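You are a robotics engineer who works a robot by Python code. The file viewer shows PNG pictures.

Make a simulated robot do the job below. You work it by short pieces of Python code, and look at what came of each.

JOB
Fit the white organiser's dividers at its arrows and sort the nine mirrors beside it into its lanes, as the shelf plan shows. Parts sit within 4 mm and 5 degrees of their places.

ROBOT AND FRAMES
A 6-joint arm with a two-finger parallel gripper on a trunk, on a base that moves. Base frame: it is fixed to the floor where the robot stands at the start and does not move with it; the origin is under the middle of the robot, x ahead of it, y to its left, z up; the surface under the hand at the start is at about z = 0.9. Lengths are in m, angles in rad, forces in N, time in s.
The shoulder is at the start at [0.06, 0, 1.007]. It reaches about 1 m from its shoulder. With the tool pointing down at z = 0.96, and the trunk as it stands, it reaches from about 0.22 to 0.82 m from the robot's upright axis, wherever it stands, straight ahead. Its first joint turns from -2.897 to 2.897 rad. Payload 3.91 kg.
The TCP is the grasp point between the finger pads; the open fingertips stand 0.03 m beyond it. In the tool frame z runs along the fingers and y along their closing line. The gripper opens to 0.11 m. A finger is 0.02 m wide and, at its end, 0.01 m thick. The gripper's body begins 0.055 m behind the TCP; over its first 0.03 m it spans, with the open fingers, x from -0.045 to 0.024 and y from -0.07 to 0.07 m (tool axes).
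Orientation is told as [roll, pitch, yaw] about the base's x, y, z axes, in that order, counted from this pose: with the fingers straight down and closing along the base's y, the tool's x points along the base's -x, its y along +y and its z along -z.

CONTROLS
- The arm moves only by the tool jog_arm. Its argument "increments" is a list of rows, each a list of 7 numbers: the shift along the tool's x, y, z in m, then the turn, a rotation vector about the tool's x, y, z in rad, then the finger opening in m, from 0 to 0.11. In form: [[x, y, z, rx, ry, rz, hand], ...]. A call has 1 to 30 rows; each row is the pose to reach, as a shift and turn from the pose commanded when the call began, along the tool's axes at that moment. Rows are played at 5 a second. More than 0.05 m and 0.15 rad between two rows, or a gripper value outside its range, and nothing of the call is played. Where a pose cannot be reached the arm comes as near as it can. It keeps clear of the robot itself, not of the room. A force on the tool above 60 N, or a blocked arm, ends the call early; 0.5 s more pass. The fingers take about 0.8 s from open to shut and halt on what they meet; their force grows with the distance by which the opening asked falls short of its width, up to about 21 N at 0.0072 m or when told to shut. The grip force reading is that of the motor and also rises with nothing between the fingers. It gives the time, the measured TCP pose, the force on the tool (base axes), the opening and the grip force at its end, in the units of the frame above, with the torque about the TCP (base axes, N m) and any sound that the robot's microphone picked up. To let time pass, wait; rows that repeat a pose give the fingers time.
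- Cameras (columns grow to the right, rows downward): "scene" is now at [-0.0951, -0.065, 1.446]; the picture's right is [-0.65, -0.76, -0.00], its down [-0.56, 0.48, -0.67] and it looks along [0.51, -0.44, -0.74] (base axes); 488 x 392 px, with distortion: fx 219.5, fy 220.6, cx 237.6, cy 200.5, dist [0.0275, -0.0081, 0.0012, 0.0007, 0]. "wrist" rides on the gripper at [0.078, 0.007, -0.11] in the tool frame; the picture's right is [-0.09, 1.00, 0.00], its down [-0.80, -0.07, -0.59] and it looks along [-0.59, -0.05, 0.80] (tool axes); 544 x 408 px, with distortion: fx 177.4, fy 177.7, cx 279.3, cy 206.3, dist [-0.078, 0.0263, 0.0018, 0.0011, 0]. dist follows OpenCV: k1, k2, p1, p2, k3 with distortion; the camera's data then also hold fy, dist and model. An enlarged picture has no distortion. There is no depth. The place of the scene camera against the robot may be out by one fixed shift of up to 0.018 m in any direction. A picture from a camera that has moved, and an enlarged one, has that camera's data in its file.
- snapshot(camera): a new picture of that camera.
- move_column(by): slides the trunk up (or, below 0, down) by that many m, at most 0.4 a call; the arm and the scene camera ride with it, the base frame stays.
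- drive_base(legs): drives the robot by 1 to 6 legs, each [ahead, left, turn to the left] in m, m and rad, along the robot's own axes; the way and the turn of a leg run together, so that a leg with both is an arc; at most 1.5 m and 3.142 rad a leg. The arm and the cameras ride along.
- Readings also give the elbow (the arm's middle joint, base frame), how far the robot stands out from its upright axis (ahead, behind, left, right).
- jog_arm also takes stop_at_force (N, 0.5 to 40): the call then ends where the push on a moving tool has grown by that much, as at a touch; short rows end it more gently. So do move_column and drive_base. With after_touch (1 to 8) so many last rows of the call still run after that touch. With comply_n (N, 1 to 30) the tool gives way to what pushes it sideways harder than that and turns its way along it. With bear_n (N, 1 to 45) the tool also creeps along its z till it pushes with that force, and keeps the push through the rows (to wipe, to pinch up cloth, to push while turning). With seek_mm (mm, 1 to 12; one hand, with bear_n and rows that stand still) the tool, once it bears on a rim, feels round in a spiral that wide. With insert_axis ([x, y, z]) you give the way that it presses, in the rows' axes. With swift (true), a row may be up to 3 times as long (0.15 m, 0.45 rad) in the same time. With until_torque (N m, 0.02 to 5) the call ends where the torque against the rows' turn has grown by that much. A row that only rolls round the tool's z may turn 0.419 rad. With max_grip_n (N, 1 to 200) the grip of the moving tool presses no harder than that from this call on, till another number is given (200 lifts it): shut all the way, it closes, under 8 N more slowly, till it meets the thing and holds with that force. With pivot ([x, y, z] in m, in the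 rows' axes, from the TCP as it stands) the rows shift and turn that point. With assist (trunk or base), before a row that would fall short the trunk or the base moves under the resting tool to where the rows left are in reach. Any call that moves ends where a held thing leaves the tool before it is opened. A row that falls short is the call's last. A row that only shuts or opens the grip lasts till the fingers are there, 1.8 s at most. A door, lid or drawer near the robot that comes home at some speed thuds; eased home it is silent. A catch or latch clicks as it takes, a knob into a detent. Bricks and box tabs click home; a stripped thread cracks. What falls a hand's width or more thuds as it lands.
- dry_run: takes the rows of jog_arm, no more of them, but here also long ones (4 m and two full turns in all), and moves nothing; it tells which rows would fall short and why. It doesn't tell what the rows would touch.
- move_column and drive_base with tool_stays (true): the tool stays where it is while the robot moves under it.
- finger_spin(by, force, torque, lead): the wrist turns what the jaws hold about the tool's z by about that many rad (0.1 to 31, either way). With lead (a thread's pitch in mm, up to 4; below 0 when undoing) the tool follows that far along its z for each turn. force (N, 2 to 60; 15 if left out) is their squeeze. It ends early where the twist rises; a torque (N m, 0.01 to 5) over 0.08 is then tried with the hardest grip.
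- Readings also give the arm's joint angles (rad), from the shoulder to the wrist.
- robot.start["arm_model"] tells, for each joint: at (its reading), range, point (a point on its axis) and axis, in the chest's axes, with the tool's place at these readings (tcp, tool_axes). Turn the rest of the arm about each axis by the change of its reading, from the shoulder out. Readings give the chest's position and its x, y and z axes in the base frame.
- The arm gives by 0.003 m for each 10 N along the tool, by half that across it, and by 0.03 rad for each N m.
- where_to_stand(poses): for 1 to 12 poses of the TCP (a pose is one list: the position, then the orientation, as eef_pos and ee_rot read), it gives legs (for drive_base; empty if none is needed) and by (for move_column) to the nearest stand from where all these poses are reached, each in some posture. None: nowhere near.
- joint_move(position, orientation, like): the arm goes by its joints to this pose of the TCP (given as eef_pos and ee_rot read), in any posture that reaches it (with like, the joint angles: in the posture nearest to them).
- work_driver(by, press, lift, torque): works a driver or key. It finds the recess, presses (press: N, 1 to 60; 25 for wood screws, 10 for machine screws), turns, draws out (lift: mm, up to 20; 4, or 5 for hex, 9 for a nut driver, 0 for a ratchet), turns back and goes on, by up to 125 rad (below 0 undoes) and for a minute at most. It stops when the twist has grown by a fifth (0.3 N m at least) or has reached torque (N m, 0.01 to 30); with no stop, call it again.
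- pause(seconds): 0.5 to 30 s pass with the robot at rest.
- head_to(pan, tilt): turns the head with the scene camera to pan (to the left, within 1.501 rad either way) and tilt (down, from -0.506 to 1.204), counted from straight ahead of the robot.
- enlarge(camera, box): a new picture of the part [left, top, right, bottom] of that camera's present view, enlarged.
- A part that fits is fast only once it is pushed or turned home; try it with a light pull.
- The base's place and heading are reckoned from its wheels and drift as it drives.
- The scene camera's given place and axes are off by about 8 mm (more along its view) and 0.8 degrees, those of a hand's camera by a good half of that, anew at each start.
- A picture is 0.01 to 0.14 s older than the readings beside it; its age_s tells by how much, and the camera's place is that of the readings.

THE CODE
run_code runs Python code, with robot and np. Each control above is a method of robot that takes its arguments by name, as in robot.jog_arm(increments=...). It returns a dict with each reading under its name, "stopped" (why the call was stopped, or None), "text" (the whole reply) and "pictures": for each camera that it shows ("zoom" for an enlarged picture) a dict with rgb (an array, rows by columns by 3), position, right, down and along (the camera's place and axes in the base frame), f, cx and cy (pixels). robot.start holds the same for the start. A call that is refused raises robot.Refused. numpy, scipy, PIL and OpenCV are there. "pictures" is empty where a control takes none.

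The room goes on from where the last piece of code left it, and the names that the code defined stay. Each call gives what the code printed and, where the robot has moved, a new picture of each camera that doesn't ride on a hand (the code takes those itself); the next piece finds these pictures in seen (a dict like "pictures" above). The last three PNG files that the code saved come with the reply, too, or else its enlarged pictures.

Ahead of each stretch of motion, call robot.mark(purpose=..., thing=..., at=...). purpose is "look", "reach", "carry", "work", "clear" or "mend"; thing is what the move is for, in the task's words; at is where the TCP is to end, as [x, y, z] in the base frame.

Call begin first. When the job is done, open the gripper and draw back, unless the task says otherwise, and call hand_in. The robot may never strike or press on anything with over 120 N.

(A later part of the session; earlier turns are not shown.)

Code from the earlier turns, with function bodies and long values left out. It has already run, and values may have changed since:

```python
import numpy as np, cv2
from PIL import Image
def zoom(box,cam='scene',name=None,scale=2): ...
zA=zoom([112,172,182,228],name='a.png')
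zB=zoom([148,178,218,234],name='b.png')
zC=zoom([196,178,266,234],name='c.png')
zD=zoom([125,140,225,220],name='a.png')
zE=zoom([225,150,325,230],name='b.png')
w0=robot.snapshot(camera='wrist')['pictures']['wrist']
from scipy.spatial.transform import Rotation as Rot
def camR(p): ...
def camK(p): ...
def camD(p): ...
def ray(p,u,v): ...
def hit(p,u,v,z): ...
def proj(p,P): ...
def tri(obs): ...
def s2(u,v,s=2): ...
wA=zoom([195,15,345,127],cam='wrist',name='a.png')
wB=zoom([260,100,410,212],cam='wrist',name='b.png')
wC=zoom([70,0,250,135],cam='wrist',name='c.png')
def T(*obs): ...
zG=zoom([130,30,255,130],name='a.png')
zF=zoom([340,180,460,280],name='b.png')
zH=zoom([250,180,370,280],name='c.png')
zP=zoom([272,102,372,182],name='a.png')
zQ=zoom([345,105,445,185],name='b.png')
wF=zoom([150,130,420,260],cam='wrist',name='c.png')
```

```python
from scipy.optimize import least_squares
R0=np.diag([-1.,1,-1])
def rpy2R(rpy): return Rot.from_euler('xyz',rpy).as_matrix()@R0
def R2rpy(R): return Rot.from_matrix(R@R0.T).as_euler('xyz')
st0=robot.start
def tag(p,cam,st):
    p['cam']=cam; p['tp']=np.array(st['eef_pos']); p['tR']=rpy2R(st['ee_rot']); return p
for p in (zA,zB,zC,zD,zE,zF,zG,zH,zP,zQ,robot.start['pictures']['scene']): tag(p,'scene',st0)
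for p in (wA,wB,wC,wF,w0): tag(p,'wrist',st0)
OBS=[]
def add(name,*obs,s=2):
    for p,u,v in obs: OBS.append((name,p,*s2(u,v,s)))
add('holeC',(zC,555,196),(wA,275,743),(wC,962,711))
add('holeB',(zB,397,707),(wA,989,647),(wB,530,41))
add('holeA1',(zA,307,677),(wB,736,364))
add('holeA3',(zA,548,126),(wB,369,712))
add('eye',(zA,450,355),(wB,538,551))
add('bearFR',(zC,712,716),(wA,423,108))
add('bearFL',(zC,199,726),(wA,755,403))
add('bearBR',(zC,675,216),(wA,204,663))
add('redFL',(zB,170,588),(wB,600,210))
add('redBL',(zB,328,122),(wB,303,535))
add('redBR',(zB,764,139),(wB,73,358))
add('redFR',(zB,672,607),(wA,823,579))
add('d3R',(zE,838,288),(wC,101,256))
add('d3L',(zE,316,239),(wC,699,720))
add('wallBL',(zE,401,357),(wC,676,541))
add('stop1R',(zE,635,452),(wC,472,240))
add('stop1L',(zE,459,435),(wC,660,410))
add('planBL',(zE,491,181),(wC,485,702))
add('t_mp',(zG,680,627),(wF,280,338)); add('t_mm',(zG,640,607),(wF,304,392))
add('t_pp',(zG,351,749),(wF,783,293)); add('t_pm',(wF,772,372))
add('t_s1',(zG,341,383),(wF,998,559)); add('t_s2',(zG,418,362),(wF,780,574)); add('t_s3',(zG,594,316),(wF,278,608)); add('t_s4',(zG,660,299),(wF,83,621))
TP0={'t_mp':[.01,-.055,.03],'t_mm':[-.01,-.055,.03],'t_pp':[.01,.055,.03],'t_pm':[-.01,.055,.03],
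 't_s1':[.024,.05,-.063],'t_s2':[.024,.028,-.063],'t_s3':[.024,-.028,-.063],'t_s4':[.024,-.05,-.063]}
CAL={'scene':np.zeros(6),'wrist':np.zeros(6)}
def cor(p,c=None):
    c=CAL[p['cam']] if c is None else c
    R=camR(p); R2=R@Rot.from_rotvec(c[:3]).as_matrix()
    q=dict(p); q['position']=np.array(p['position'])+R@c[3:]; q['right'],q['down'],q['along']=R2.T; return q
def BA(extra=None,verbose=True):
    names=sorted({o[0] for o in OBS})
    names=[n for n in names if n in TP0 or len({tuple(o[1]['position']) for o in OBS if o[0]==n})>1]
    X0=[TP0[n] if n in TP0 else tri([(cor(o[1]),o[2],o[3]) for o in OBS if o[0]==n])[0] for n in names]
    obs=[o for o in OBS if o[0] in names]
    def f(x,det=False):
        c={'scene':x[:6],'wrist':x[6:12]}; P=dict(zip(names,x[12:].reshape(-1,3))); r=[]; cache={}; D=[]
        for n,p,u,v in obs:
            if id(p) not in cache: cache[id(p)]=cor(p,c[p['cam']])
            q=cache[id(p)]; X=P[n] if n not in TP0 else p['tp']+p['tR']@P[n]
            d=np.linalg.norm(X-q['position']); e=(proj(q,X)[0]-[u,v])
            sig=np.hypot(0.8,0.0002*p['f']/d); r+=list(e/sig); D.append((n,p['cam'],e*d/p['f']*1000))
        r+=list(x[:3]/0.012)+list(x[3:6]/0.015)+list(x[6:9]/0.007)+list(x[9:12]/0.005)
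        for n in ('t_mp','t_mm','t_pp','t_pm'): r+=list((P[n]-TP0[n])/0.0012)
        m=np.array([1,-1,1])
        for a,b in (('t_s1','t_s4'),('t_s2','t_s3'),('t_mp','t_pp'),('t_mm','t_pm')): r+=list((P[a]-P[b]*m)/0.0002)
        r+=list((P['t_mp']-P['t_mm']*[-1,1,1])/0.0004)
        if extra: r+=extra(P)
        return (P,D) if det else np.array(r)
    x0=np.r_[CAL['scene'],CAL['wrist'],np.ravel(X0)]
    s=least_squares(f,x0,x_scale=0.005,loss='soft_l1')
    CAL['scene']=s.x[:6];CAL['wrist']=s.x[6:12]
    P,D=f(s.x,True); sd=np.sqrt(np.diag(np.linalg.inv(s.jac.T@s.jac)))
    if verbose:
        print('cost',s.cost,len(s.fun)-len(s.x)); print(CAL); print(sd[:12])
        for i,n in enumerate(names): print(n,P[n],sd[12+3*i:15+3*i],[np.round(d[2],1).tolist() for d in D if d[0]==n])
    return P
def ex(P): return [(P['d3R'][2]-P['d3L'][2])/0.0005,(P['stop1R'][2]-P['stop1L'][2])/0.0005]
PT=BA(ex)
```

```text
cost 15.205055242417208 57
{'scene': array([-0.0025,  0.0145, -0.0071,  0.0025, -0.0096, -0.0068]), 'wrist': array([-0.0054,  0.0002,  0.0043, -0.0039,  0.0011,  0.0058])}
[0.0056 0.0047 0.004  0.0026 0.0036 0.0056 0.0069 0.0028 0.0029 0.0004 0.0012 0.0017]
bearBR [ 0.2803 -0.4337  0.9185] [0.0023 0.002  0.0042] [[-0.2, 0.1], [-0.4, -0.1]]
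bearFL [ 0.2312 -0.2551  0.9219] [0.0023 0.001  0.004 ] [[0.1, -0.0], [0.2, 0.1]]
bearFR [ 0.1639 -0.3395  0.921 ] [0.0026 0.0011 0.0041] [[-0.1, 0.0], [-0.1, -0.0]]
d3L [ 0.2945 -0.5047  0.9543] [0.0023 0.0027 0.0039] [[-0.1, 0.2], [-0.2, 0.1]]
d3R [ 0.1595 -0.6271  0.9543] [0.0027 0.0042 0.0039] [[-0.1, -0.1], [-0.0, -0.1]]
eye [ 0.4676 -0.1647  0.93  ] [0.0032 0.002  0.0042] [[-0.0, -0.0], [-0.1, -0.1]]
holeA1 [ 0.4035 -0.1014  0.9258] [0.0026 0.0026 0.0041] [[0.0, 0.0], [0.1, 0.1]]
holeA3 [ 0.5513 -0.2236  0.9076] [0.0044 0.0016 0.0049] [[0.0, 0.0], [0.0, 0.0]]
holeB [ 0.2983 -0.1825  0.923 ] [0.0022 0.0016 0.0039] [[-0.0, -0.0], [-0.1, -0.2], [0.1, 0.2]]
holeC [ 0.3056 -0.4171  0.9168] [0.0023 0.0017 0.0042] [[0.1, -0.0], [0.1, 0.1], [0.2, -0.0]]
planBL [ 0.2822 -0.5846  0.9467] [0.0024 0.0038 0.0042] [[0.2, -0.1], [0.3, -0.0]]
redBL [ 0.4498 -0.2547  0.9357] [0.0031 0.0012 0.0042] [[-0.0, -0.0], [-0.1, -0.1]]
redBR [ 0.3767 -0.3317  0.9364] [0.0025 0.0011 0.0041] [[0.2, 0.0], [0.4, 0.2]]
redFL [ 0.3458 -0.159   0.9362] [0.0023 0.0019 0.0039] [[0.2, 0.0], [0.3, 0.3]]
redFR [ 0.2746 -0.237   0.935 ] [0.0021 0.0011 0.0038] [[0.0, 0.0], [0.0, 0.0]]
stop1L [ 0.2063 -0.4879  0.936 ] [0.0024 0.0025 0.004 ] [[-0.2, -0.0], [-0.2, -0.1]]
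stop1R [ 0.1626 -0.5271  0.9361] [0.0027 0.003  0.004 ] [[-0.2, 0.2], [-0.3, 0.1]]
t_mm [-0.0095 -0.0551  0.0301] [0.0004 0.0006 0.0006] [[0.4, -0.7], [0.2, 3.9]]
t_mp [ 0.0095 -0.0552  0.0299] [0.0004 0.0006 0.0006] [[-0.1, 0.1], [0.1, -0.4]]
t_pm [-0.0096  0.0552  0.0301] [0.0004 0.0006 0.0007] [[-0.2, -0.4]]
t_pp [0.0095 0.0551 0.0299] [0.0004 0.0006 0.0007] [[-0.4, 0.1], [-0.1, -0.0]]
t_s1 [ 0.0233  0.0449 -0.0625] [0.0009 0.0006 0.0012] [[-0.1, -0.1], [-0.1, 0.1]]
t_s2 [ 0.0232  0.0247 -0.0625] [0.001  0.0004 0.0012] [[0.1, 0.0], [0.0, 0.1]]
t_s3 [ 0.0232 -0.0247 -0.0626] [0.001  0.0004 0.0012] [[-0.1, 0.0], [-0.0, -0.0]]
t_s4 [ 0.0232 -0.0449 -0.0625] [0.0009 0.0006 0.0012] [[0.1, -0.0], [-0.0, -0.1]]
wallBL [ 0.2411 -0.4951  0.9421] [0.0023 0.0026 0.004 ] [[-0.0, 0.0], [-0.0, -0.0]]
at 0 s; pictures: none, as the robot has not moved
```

```python
OBS[:]=[o for o in OBS if not(o[0]=='t_mm' and o[1] is wF)]
PT=BA(ex,False)
d=PT['d3R']-PT['d3L']; print(np.degrees(np.arctan2(d[1],d[0])))
def H(p,u,v,z,s=2): return hit(cor(p),*s2(u,v,s),z)
a=H(zH,98,562,0.903); b=H(zF,824,737,0.903); print(a,b,np.degrees(np.arctan2(*(b-a)[1::-1])),np.linalg.norm(b-a))
a=H(zH,0,568,0.9); b=H(zF,976,765,0.9); print(a,b,np.degrees(np.arctan2(*(b-a)[1::-1])))
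TH=np.arctan2(*(b-a)[1::-1])
RS=Rot.from_euler('z',TH).as_matrix()  # shelf axes: u right, v back
def W(s): return np.asarray(s,float)@RS.T
def S(w): return np.asarray(w,float)@RS
for n in PT:
    if n not in TP0: print(n,S(PT[n]))
def ortho(ps,u0,u1,v0,v1,z,res=0.0005,name=None,grid=0.05):
    us=np.arange(u0,u1,res); vs=np.arange(v1,v0,-res); U,V=np.meshgrid(us,vs)
    P=W(np.stack([U.ravel(),V.ravel(),np.full(U.size,z)],1)); out=np.zeros(U.shape+(3,),np.uint8)
    for p in ps:
        uv=proj(cor(p),P).astype(np.float32).reshape(U.shape+(2,)); h,w=p['rgb'].shape[:2]
        m=(uv[...,0]>=0)&(uv[...,0]<=w-1)&(uv[...,1]>=0)&(uv[...,1]<=h-1)
        im=cv2.remap(p['rgb'],uv[...,0],uv[...,1],cv2.INTER_CUBIC); out[m]=im[m]
    raw=out.copy()
    if grid:
        ov=out.copy()
        for g in np.arange(np.ceil(u0/grid)*grid,u1,grid):
            x=int(round((g-u0)/res)); cv2.line(ov,(x,0),(x,out.shape[0]),(0,255,255),1)
        for g in np.arange(np.ceil(v0/grid)*grid,v1,grid):
            y=int(round((v1-g)/res)); cv2.line(ov,(0,y),(out.shape[1],y),(0,255,255),1)
        out=cv2.addWeighted(out,0.7,ov,0.3,0)
        for g in np.arange(np.ceil(u0/grid)*grid,u1,grid):
            x=int(round((g-u0)/res)); cv2.putText(out,'%d'%round(g*1000),(x+2,12),0,0.4,(255,128,0),1)
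        for g in np.arange(np.ceil(v0/grid)*grid,v1,grid):
            y=int(round((v1-g)/res)); cv2.putText(out,'%d'%round(g*1000),(2,y-2),0,0.4,(255,128,0),1)
    if name: Image.fromarray(out).save(name)
    return raw
sc0=robot.start['pictures']['scene']
zL=tag(zoom([40,140,150,230]),'scene',st0); zR=tag(zoom([400,180,488,290]),'scene',st0)
ortho([sc0,zL,zR,zD,zF,zH,zE,zA,zB,zC],-0.6,0.85,0.25,0.7,0.9,0.001,'a.png');
```

```text
-137.90528904652794
[ 0.0939 -0.3256  0.903 ] [-0.2624 -0.6444  0.903 ] -138.17793455803968 0.4781386698100067
[ 0.116  -0.2986  0.9   ] [-0.3002 -0.6757  0.9   ] -137.81664564524712
bearBR [0.0838 0.5088 0.9195]
bearFL [0.0001 0.344  0.9227]
bearFR [0.1064 0.3611 0.9219]
d3L [0.1209 0.5706 0.9553]
d3R [0.3026 0.5703 0.9552]
eye [-0.2352  0.4361  0.9307]
holeA1 [-0.2304  0.3463  0.9265]
holeA3 [-0.2574  0.5358  0.9084]
holeB [-0.0982  0.3355  0.9238]
holeC [0.054  0.5135 0.9177]
planBL [0.1836 0.6213 0.9478]
redBL [-0.1616  0.4906  0.9364]
redBR [-0.0559  0.4983  0.9372]
redFL [-0.1491  0.35    0.9369]
redFR [-0.0441  0.3598  0.9358]
stop1L [0.1747 0.499  0.937 ]
stop1R [0.2333 0.4987 0.937 ]
wallBL [0.1538 0.5277 0.9431]
at 0 s; pictures: a.png
```

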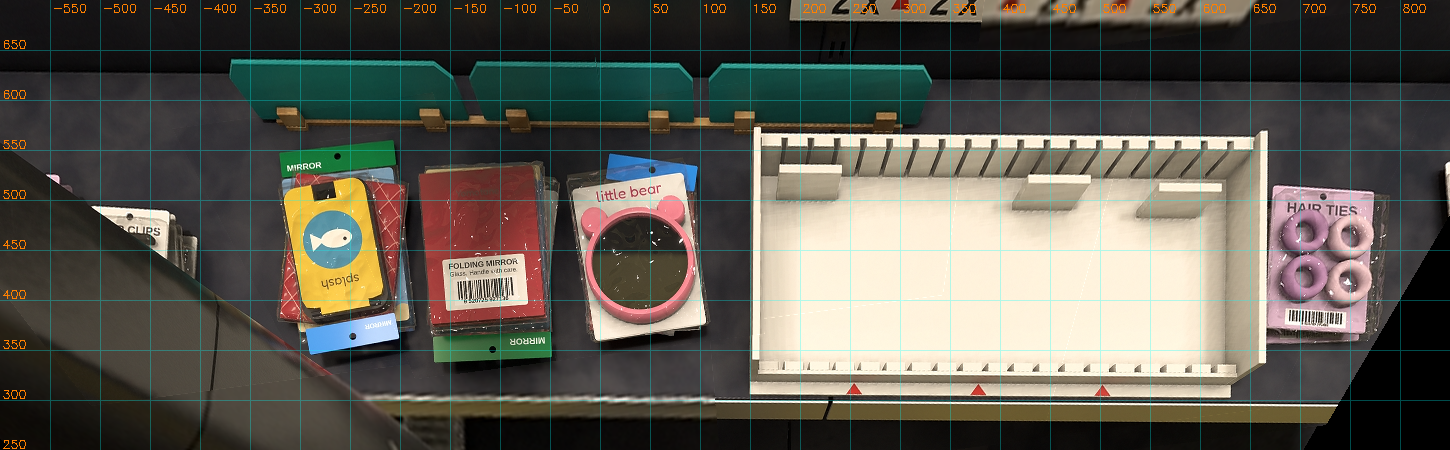

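```python
wG=tag(zoom([0,90,220,260],cam='wrist',name='a.png'),'wrist',st0)
zW=tag(zoom([225,70,345,190],name='b.png'),'scene',st0)
zX=tag(zoom([110,0,260,130],name='c.png'),'scene',st0)
```

```text
at 0 s; pictures: a.png, b.png, c.png
```

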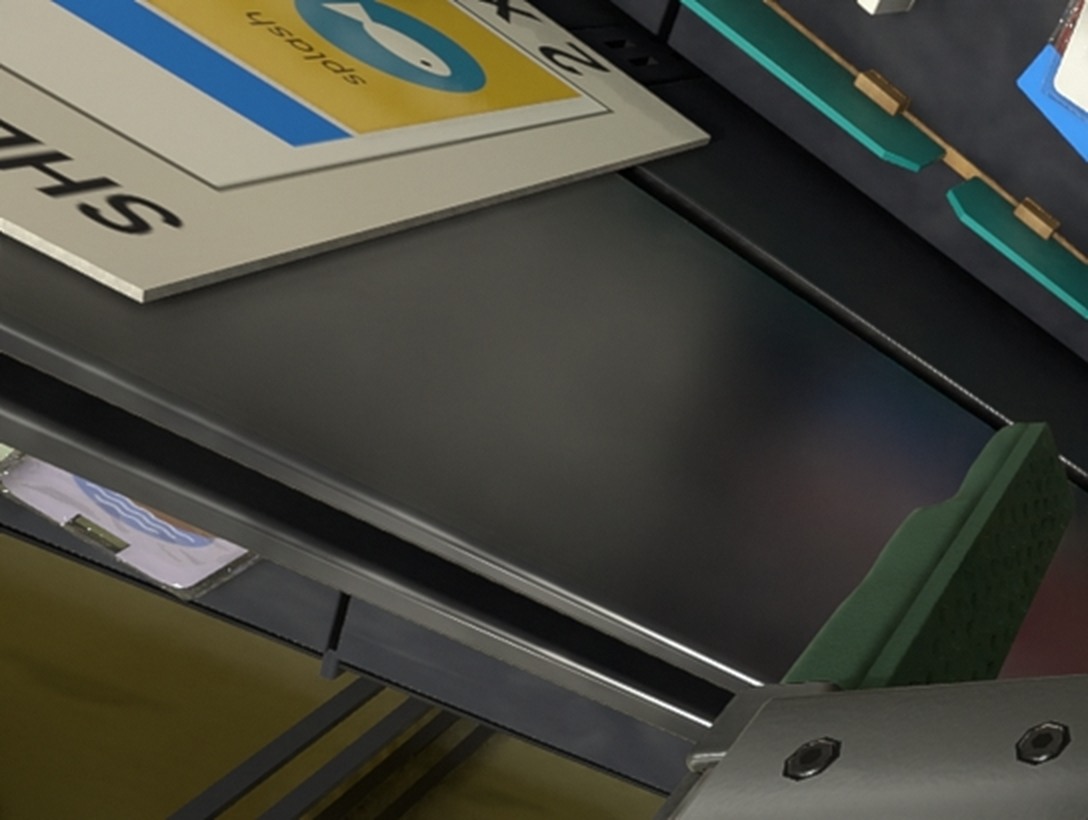

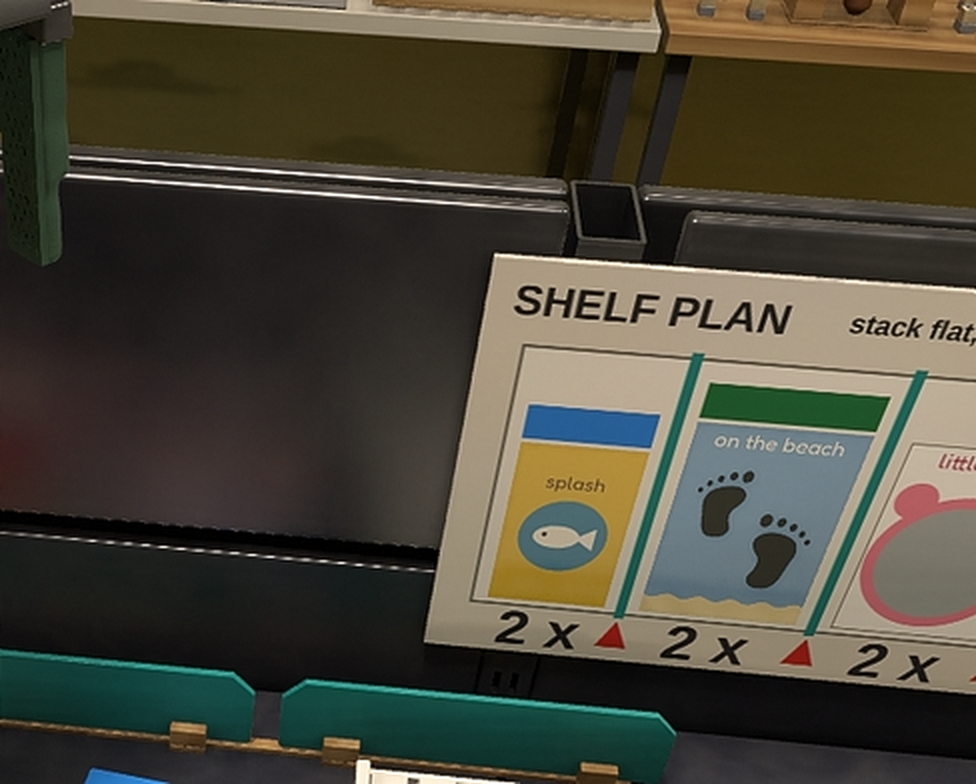

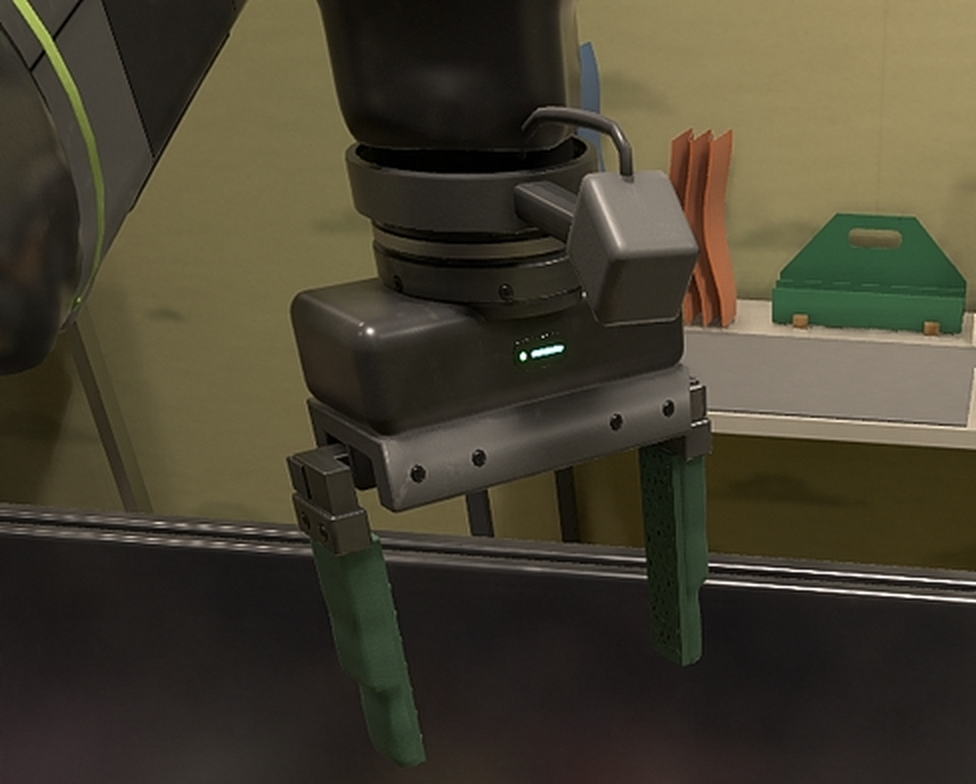

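```python
def TS(*obs):
    X,r=tri([(cor(p),*s2(u,v)) for p,u,v in obs]); return S(X),np.round(np.array(r)*1000,1)
def lineVZ(o1,o2):
    A=[];b=[]
    for p,u,v in (o1,o2):
        q=cor(p); d=S(ray(q,*s2(u,v)))[1:]; o=S(q['position'])[1:]; n=np.array([-d[1],d[0]]); A.append(n); b.append(n@o)
    return np.linalg.solve(A,b)
print('plan TL',TS((zP,136,72),(wG,143,291)))
print('wall top',lineVZ((zW,200,187),(wG,650,630)))
print('wall mid',lineVZ((zW,200,551),(wG,930,370)))
print('wall mid upper',lineVZ((zW,200,531),(wG,900,365)))
print('shelf back',lineVZ((zE,258,255),(wC,720,812)))
print('shelf front',lineVZ((zH,10,569),(wA,700,14)))
print('rack',lineVZ((zE,258,340),(wC,790,718)))
def toolpt(*obs):
    X,r=tri([(cor(p),*s2(u,v)) for p,u,v in obs]); p=obs[0][0]; return (X-p['tp'])@p['tR'],np.round(np.array(r)*1000,1)
def toolplane(p,u,v,ax,val):
    q=cor(p); d=ray(q,*s2(u,v))@p['tR']; o=(q['position']-p['tp'])@p['tR']; return o+d*(val-o[ax])/d[ax]
print('rail corners',toolplane(zG,298,340,0,0.0232),toolplane(zG,308,430,0,0.0215),toolplane(zG,682,246,0,0.0232))
print('housing',toolplane(zG,280,200,0,0.022),toolplane(zG,181,160,1,0.054),toolplane(zG,202,288,1,0.054))
print('finger back step',toolplane(zG,712,520,0,0.009),toolplane(zG,703,540,0,0.009),toolplane(zG,703,615,0,0.009),toolplane(zG,708,365,0,0.009),toolplane(zG,715,355,0,0.01))
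print(S(cor(w0)['position']),S(cor(sc0)['position']),S(st0['eef_pos']),S([0.06,0,1]))
```

```text
plan TL (array([0.1827, 0.6172, 1.1664]), array([0.1, 0.1]))
wall top [0.6297 1.1818]
wall mid [0.6315 0.9875]
wall mid upper [0.6285 1.0024]
shelf back [0.6267 0.8965]
shelf front [0.2976 0.9028]
rack [0.5662 0.9083]
rail corners [ 0.0232  0.053  -0.0727] [ 0.0215  0.0541 -0.0538] [ 0.0232 -0.0524 -0.0726]
housing [ 0.022   0.0503 -0.0985] [-0.0149  0.054  -0.099 ] [-0.0195  0.054  -0.0729]
finger back step [ 0.009  -0.0692  0.0028] [ 0.009  -0.0657  0.0075] [ 0.009  -0.0645  0.0293] [ 0.009  -0.0698 -0.0381] [ 0.01   -0.0716 -0.0405]
[0.0203 0.3856 1.3562] [ 0.1154 -0.0127  1.457 ] [-0.0315  0.4382  1.2482] [-0.0445  0.0403  1.    ]
at 0 s; pictures: none, as the robot has not moved
```

```python
ortho([zA],-0.33,-0.16,0.31,0.56,0.9307,0.00025,'a.png',0.01);
ortho([wF,wB,wA],-0.19,0.13,0.29,0.54,0.925,0.00025,'b.png',0.01);
zI=tag(zoom([255,228,315,276],name='c.png'),'scene',st0)
```

```text
at 0 s; pictures: a.png, b.png, c.png
```

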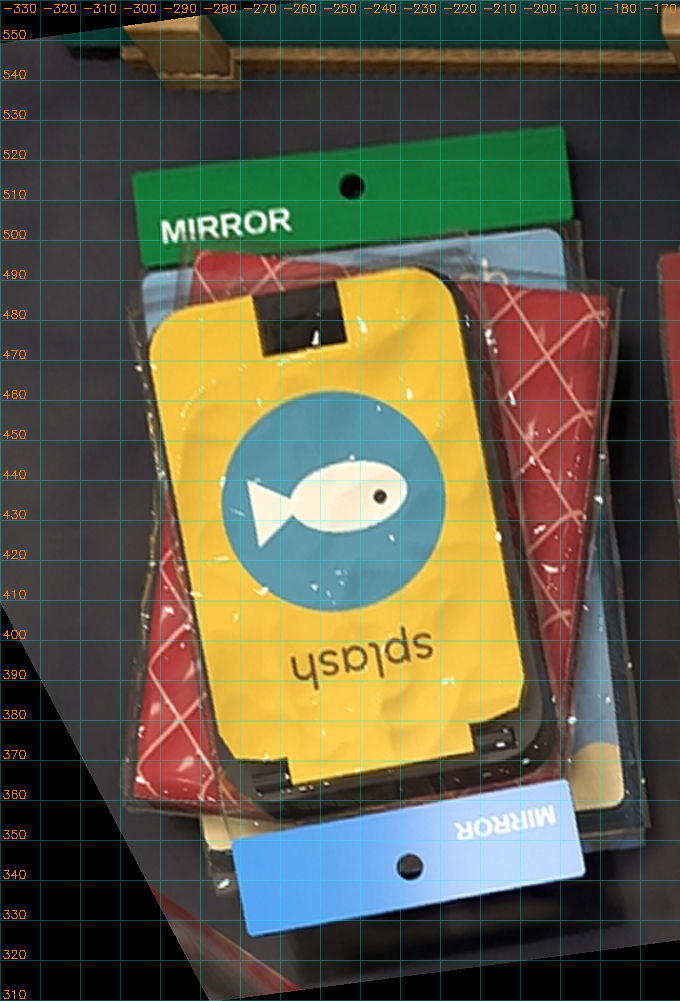

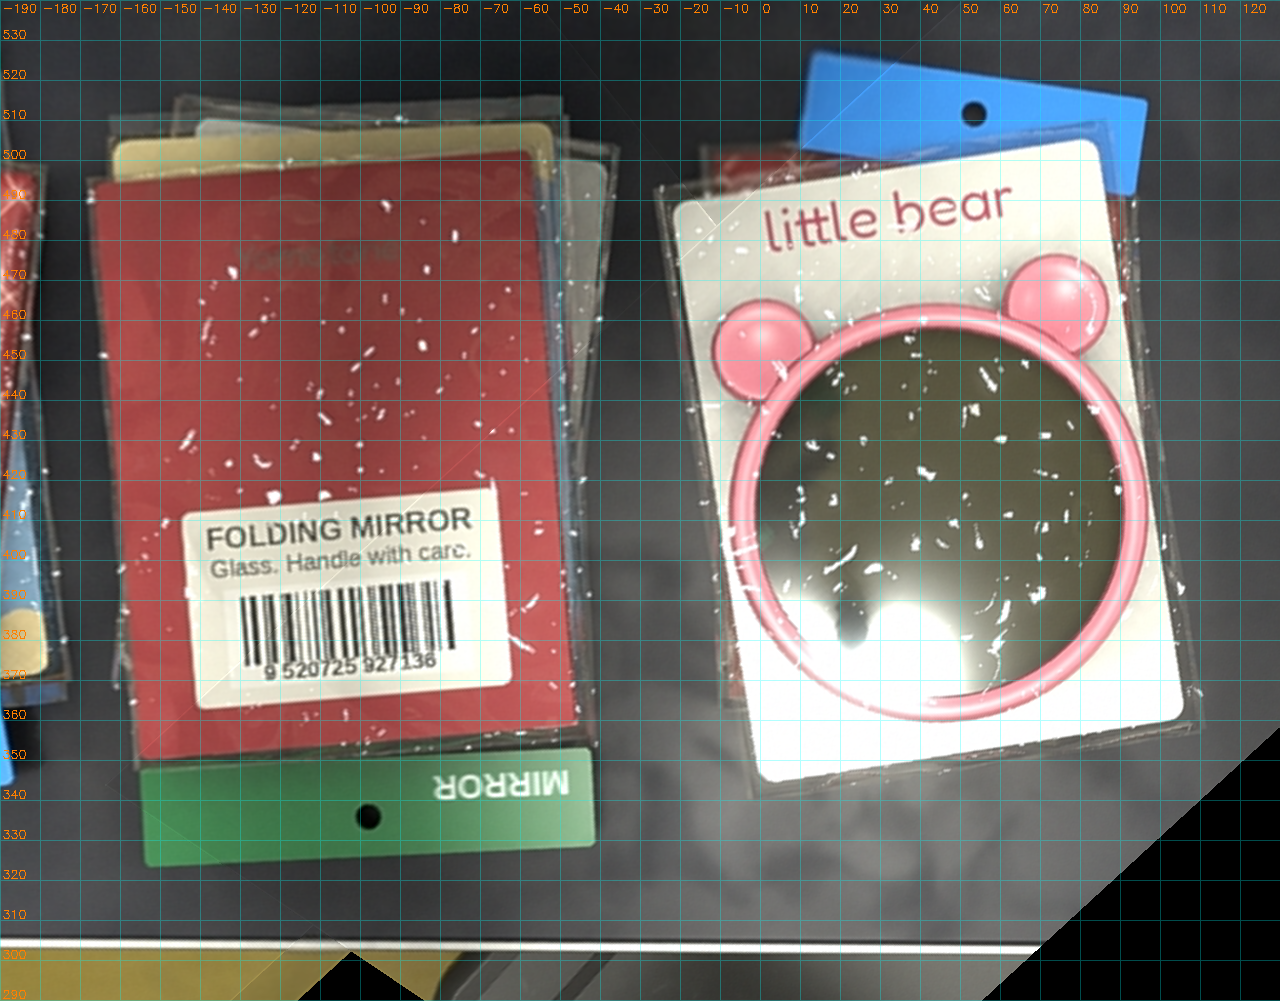

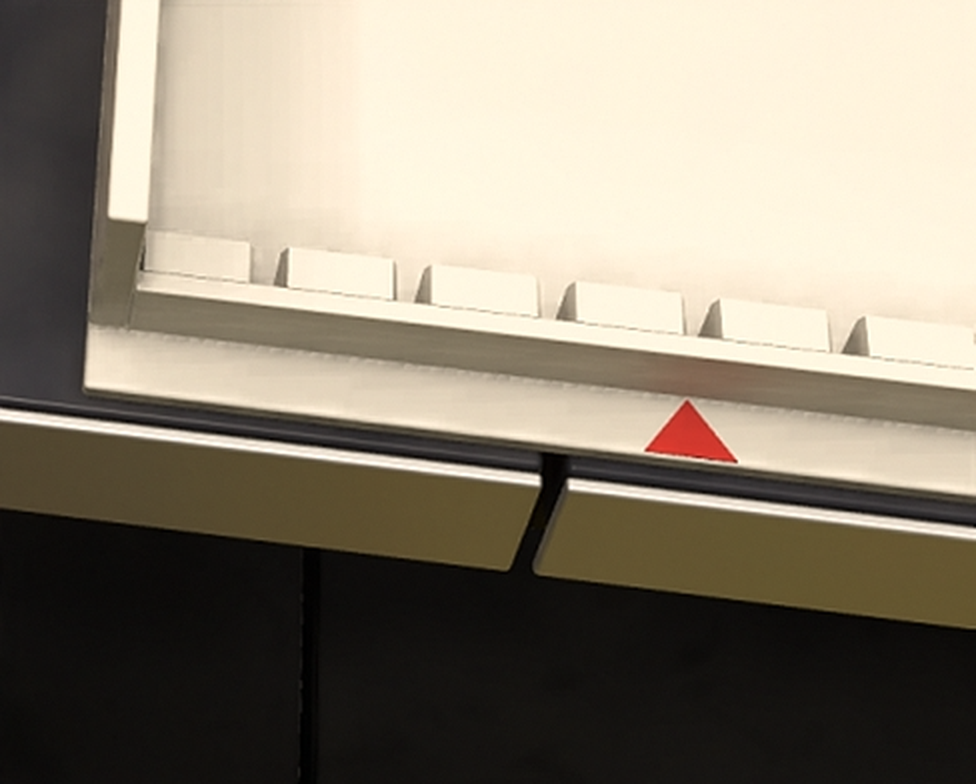

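```python
from scipy.spatial.transform import Slerp
AM=robot.start['arm_model']; JI=[0,1,3,4,5,6]
def fk(q,full=False):
    R=np.eye(3);t=np.zeros(3);pts=[]
    for i in JI:
        a=np.array(AM['axis'][i]);a/=np.linalg.norm(a);p=np.array(AM['point'][i]); pts.append(R@p+t)
        Ri=Rot.from_rotvec(a*(q[i]-AM['at'][i])).as_matrix(); t=t+R@(p-Ri@p); R=R@Ri
    out=(R@np.array(AM['tcp'])+t,R@np.array(AM['tool_axes']).T)
    return out+(pts,) if full else out
def ik(p,R,q0):
    q=np.array(q0,float)
    for it in range(60):
        P,Q=fk(q); e=np.r_[p-P,0.3*Rot.from_matrix(R@Q.T).as_rotvec()]
        if np.linalg.norm(e)<1e-5: break
        J=np.zeros((6,6))
        for k,i in enumerate(JI):
            q2=q.copy();q2[i]+=1e-5;P2,Q2=fk(q2);J[:,k]=np.r_[P2-P,0.3*Rot.from_matrix(Q2@Q.T).as_rotvec()]/1e-5
        dq=np.linalg.solve(J.T@J+1e-6*np.eye(6),J.T@e); dq*=min(1,0.3/np.abs(dq).max()); q[JI]+=dq
    return q,np.linalg.norm(e)
ST=st0; CMD=[np.array(ST['eef_pos']),rpy2R(ST['ee_rot']),0.11]
def Rx(a): return Rot.from_euler('x',a,degrees=True).as_matrix()
def Ry(a): return Rot.from_euler('y',a,degrees=True).as_matrix()
def Rz(a): return Rot.from_euler('z',a,degrees=True).as_matrix()
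DOWN=np.array([[0,-1,0],[-1,0,0],[0,0,-1.]]).T  # shelf frame: camera to the front, closing along u
def here(): return S(ST['eef_pos']),RS.T@rpy2R(ST['ee_rot'])
def cmd(): return S(CMD[0]),RS.T@CMD[1]
def path(wps,start=None,v=0.045,w=0.14,blend=0.35,ease=True):
    P=[start or (*cmd(),CMD[2])]+[(np.array(a[0],float),a[1],a[2]) for a in wps]
    sp=[a[3] if len(a)>3 else 1 for a in wps]
    dur=[max(np.linalg.norm(b[0]-a[0])/v/s,Rot.from_matrix(a[1].T@b[1]).magnitude()/w/min(1,s*2),0.5) for a,b,s in zip(P,P[1:],sp)]
    Tk=np.r_[0,np.cumsum(dur)]; sl=Slerp(Tk,Rot.from_matrix([a[1] for a in P])); X=np.array([np.r_[a[0],a[2]] for a in P])
    lin=lambda t:(np.array([np.interp(t,Tk,X[:,k]) for k in range(4)]),sl(np.clip(t,0,Tk[-1])))
    def mix(a,b,s): return a[0]*(1-s)+b[0]*s, a[1]*Rot.from_rotvec((a[1].inv()*b[1]).as_rotvec()*s)
    def at(t):
        for k in range(1,len(P)-1):
            r=min(blend*min(dur[k-1],dur[k]),1.5)
            if abs(t-Tk[k])<r:
                s=(t-Tk[k]+r)/(2*r); a,b,c=lin(Tk[k]-r),lin(Tk[k]),lin(Tk[k]+r); return mix(mix(a,b,s),mix(b,c,s),s)
        return lin(t)
    n=int(np.ceil(Tk[-1]+(1 if ease and Tk[-1]>1 else 0))); stp=np.ones(n)
    if ease and Tk[-1]>1: stp[0]=stp[-1]=0.5
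    out=[]
    for t in np.cumsum(stp)/stp.sum()*Tk[-1]:
        x,r=at(t); out.append((x[:3],r.as_matrix(),float(np.clip(x[3],0,0.11))))
    return out
def torows(pts):
    p0,Q=cmd(); return [[*map(float,Q.T@(p-p0)),*map(float,Rot.from_matrix(Q.T@R).as_rotvec()),float(g)] for p,R,g in pts]
def show(r=None):
    r=r or ST; p,R=here()
    print('t',r['clock'],'stop',r['stopped'],'S',p,'dcmd mm',np.round((p-cmd()[0])*1000,1),'deg',np.round(np.degrees(Rot.from_matrix(R@cmd()[1].T).as_rotvec()),2),'F',np.round(S(r['contact_force']),1),'T',np.round(S(r['ft_torque']),2),'w',r['width'],r['grasp_force'],'q',r['joint angles'],'chest',r['chest position'])
    ex_=[l for l in r['text'].split('\n') if l.split(':')[0] not in st0]
    if ex_: print('   ',ex_)
def upd(r,resync=False):
    global ST
    ST=r
    for c,p in r['pictures'].items(): tag(p,c,r)
    if resync or r['stopped']: CMD[0]=np.array(r['eef_pos']); CMD[1]=rpy2R(r['ee_rot'])
def play(pts,**kw):
    for i in range(0,len(pts),30):
        ch=pts[i:i+30]; r=robot.jog_arm(increments=torows(ch),**kw)
        CMD[:]=[W(ch[-1][0]),RS@ch[-1][1],ch[-1][2]]; upd(r); show()
        if r['stopped']: break
    return r
def go(wps,v=0.045,w=0.14,blend=0.35,**kw): return play(path(wps,v=v,w=w,blend=blend),**kw)
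def mark(purpose,thing,at): robot.mark(purpose=purpose,thing=thing,at=[float(x) for x in W(at)])
def sim(pts,q=None,chest=None,CR=None,pr=True):
    q=np.array(ST['joint angles'] if q is None else q); c=np.array(ST['chest position']) if chest is None else W(chest); CR=np.array(ST['chest axes']).T if CR is None else CR; Q=[]
    for p,R,g in pts:
        q,e=ik(CR.T@(W(p)-c),CR.T@RS@R,q); Q.append(np.r_[q[JI],e])
    Q=np.array(Q)
    if pr: print('n',len(Q),'min',Q.min(0).round(2),'max',Q.max(0).round(2),'step',np.abs(np.diff(Q,axis=0)).max(0).round(2) if len(Q)>1 else '')
    return Q
def Z(box,cam='scene',name=None,scale=2): return tag(zoom([int(round(b)) for b in box],cam,name,scale),cam,ST)
def snap(cam,name=None):
    p=tag(robot.snapshot(camera=cam)['pictures'][cam],cam,ST)
    if name: Image.fromarray(p['rgb']).resize((p['rgb'].shape[1]*2,p['rgb'].shape[0]*2),Image.LANCZOS).save(name)
    return p
def ZP(s,cam,half=40,name=None,ref=None):
    p=ref or snap(cam); u,v=proj(cor(p),W(s))[0]; h,w=p['rgb'].shape[:2]; hv=half*h/w
    u=np.clip(u,half,w-half); v=np.clip(v,hv,h-hv); return Z([u-half,v-hv,u+half,v+hv],cam,name)
for nm,p,u,v in (('d1L',zD,98,221),('d1R',zD,580,267),('d2L',zD,682,277),('d2R',zE,208,228)): print(nm,S(H(p,u,v,0.9552)))
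RD=Rx(2)@Rz(90)@DOWN; print(RD)
tgt=[-0.012,0.560,1.02]
pts=path([(tgt,RD,0.03)]); sim(pts)
print(robot.dry_run(increments=torows(pts))['text'])
```

```text
d1L [-0.3201  0.5748  0.9552]
d1R [-0.1376  0.5735  0.9552]
d2L [-0.0997  0.5731  0.9552]
d2R [0.0826 0.5717 0.9552]
[[ 1.     -0.      0.    ]
 [-0.     -0.9994  0.0349]
 [-0.     -0.0349 -0.9994]]
n 7 min [ 0.71  0.21  1.24 -0.    1.18 -1.51  0.  ] max [ 0.77  0.57  1.36 -0.    1.7  -0.77  0.  ] step [0.01 0.08 0.05 0.   0.1  0.14 0.  ]
every row is in reach
at 0 s; pictures: scene
```

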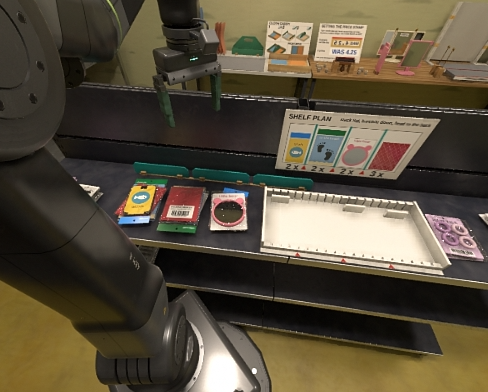

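```python
tgt=[-0.009,0.558,1.02]
mark('reach','middle divider',[-0.009,0.571,0.962])
r=go([(tgt,RD,0.03)])
print(r['pictures'].keys())
w1=snap('wrist','a.png'); s1=snap('scene')
w1a=ZP([-0.05,0.572,0.93],'wrist',70,'b.png',w1)
w1b=ZP([0.075,0.572,0.92],'wrist',70,'c.png',w1)
```

```text
t 2.5 stop None S [-0.0094  0.5561  1.0218] dcmd mm [-0.4 -1.9  1.8] deg [ 0.01 -0.11 -0.07] F [ 0.6 -0.4  0.3] T [-0.01 -0.02 -0.01] w 0.0296 0.0 q [0.775, 0.553, 0.0, 1.37, -0.005, 1.183, -1.506] chest [0.0, -0.0009, 1.0065]
    ["joints allow a turn about the tool's z of: [4.538, -1.396]"]
dict_keys([])
at 3 s; pictures: scene, a.png, b.png, c.png
```

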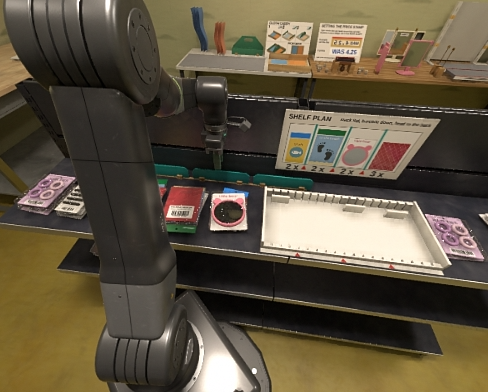

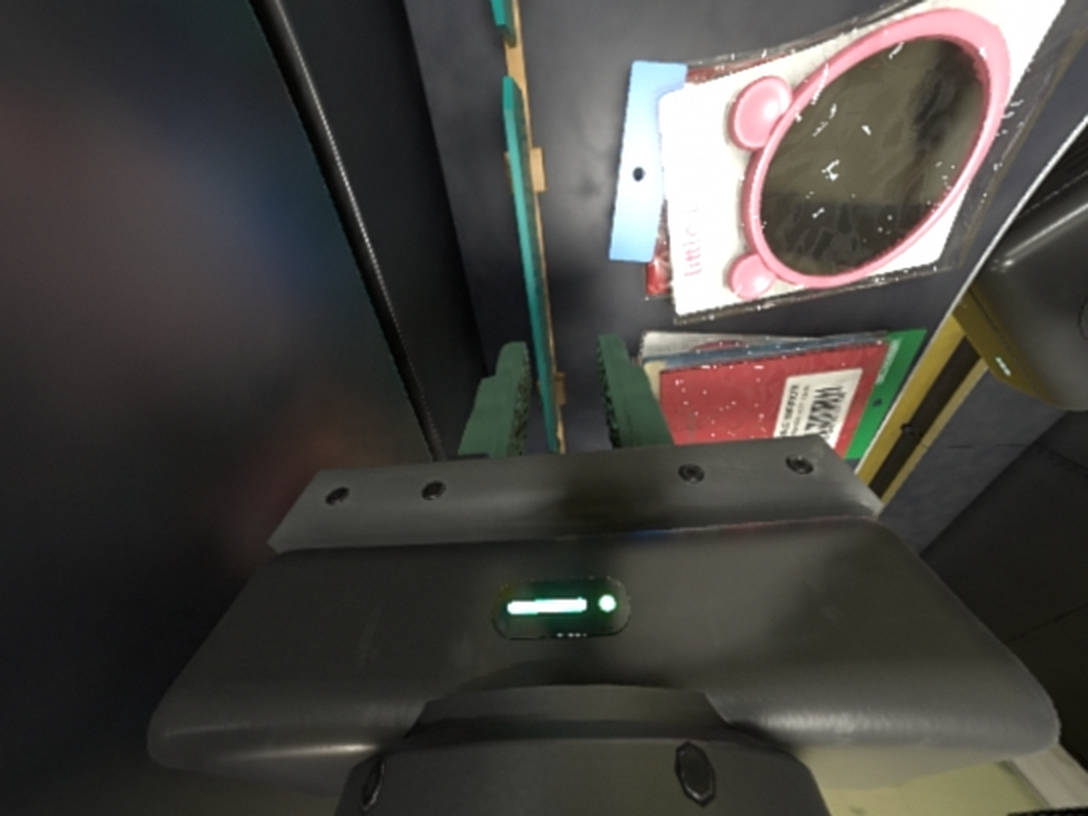

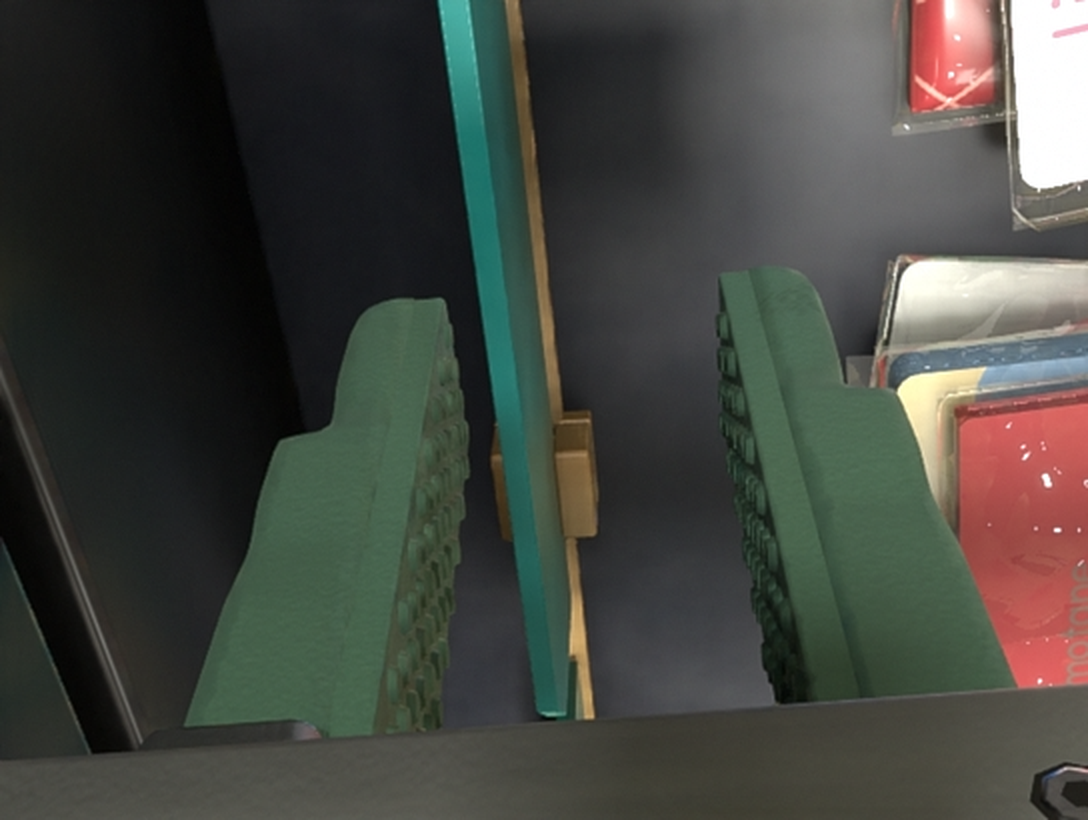

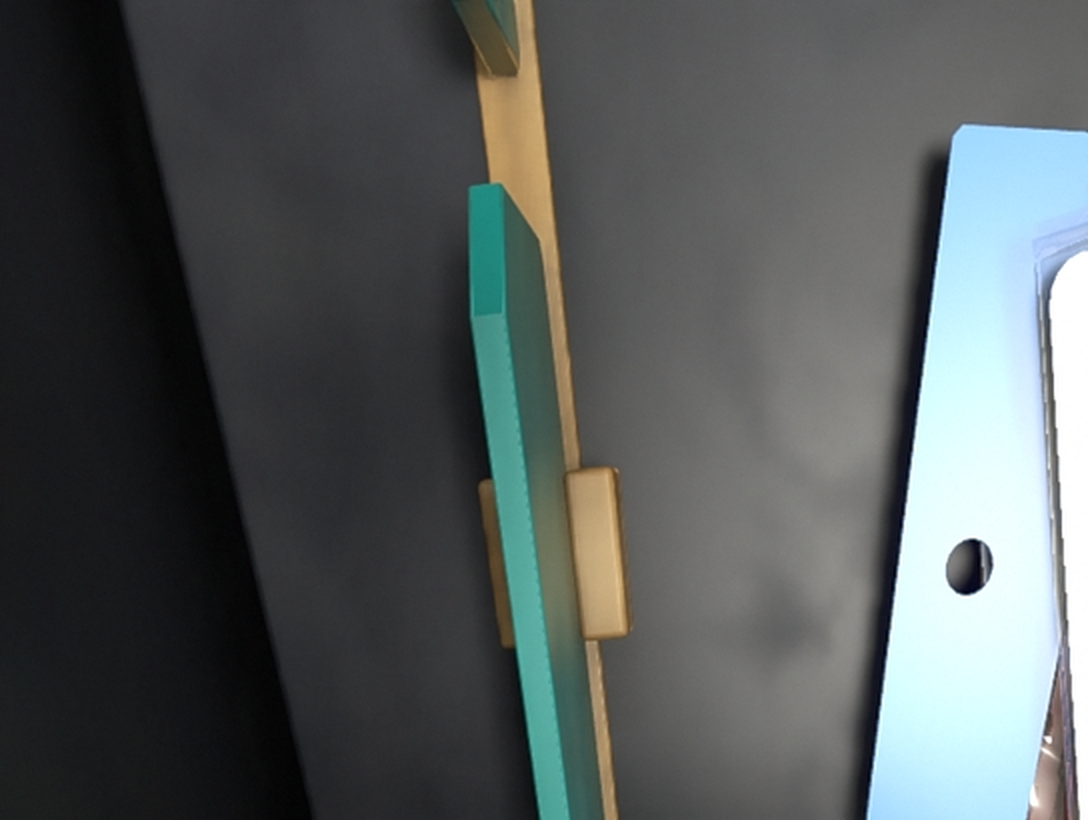

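```python
s1a=ZP([-0.009,0.558,1.07],'scene',55,'a.png',s1)
w1c=Z([310,130,470,250],'wrist','b.png')
w1d=Z([300,0,544,183],'wrist','c.png')
print(s1['position'],sc0['position'],s1['along'],sc0['along'])
print((w1['position']-w1['tp'])@w1['tR'],(w0['position']-w0['tp'])@w0['tR'])
print(w1['tR'].T@camR(w1),w0['tR'].T@camR(w0))
```

```text
[-0.0945 -0.0657  1.446 ] [-0.0951 -0.065   1.446 ] [ 0.5118 -0.4377 -0.7392] [ 0.5121 -0.438  -0.7388]
[ 0.0779  0.0061 -0.1093] [ 0.0774  0.0084 -0.1122]
[[-0.0889 -0.8005 -0.5927]
 [ 0.996  -0.0727 -0.0513]
 [-0.0021 -0.5949  0.8038]] [[-0.0874 -0.8023 -0.5905]
 [ 0.9962 -0.0713 -0.0506]
 [-0.0015 -0.5927  0.8054]]
at 3 s; pictures: a.png, b.png, c.png
```

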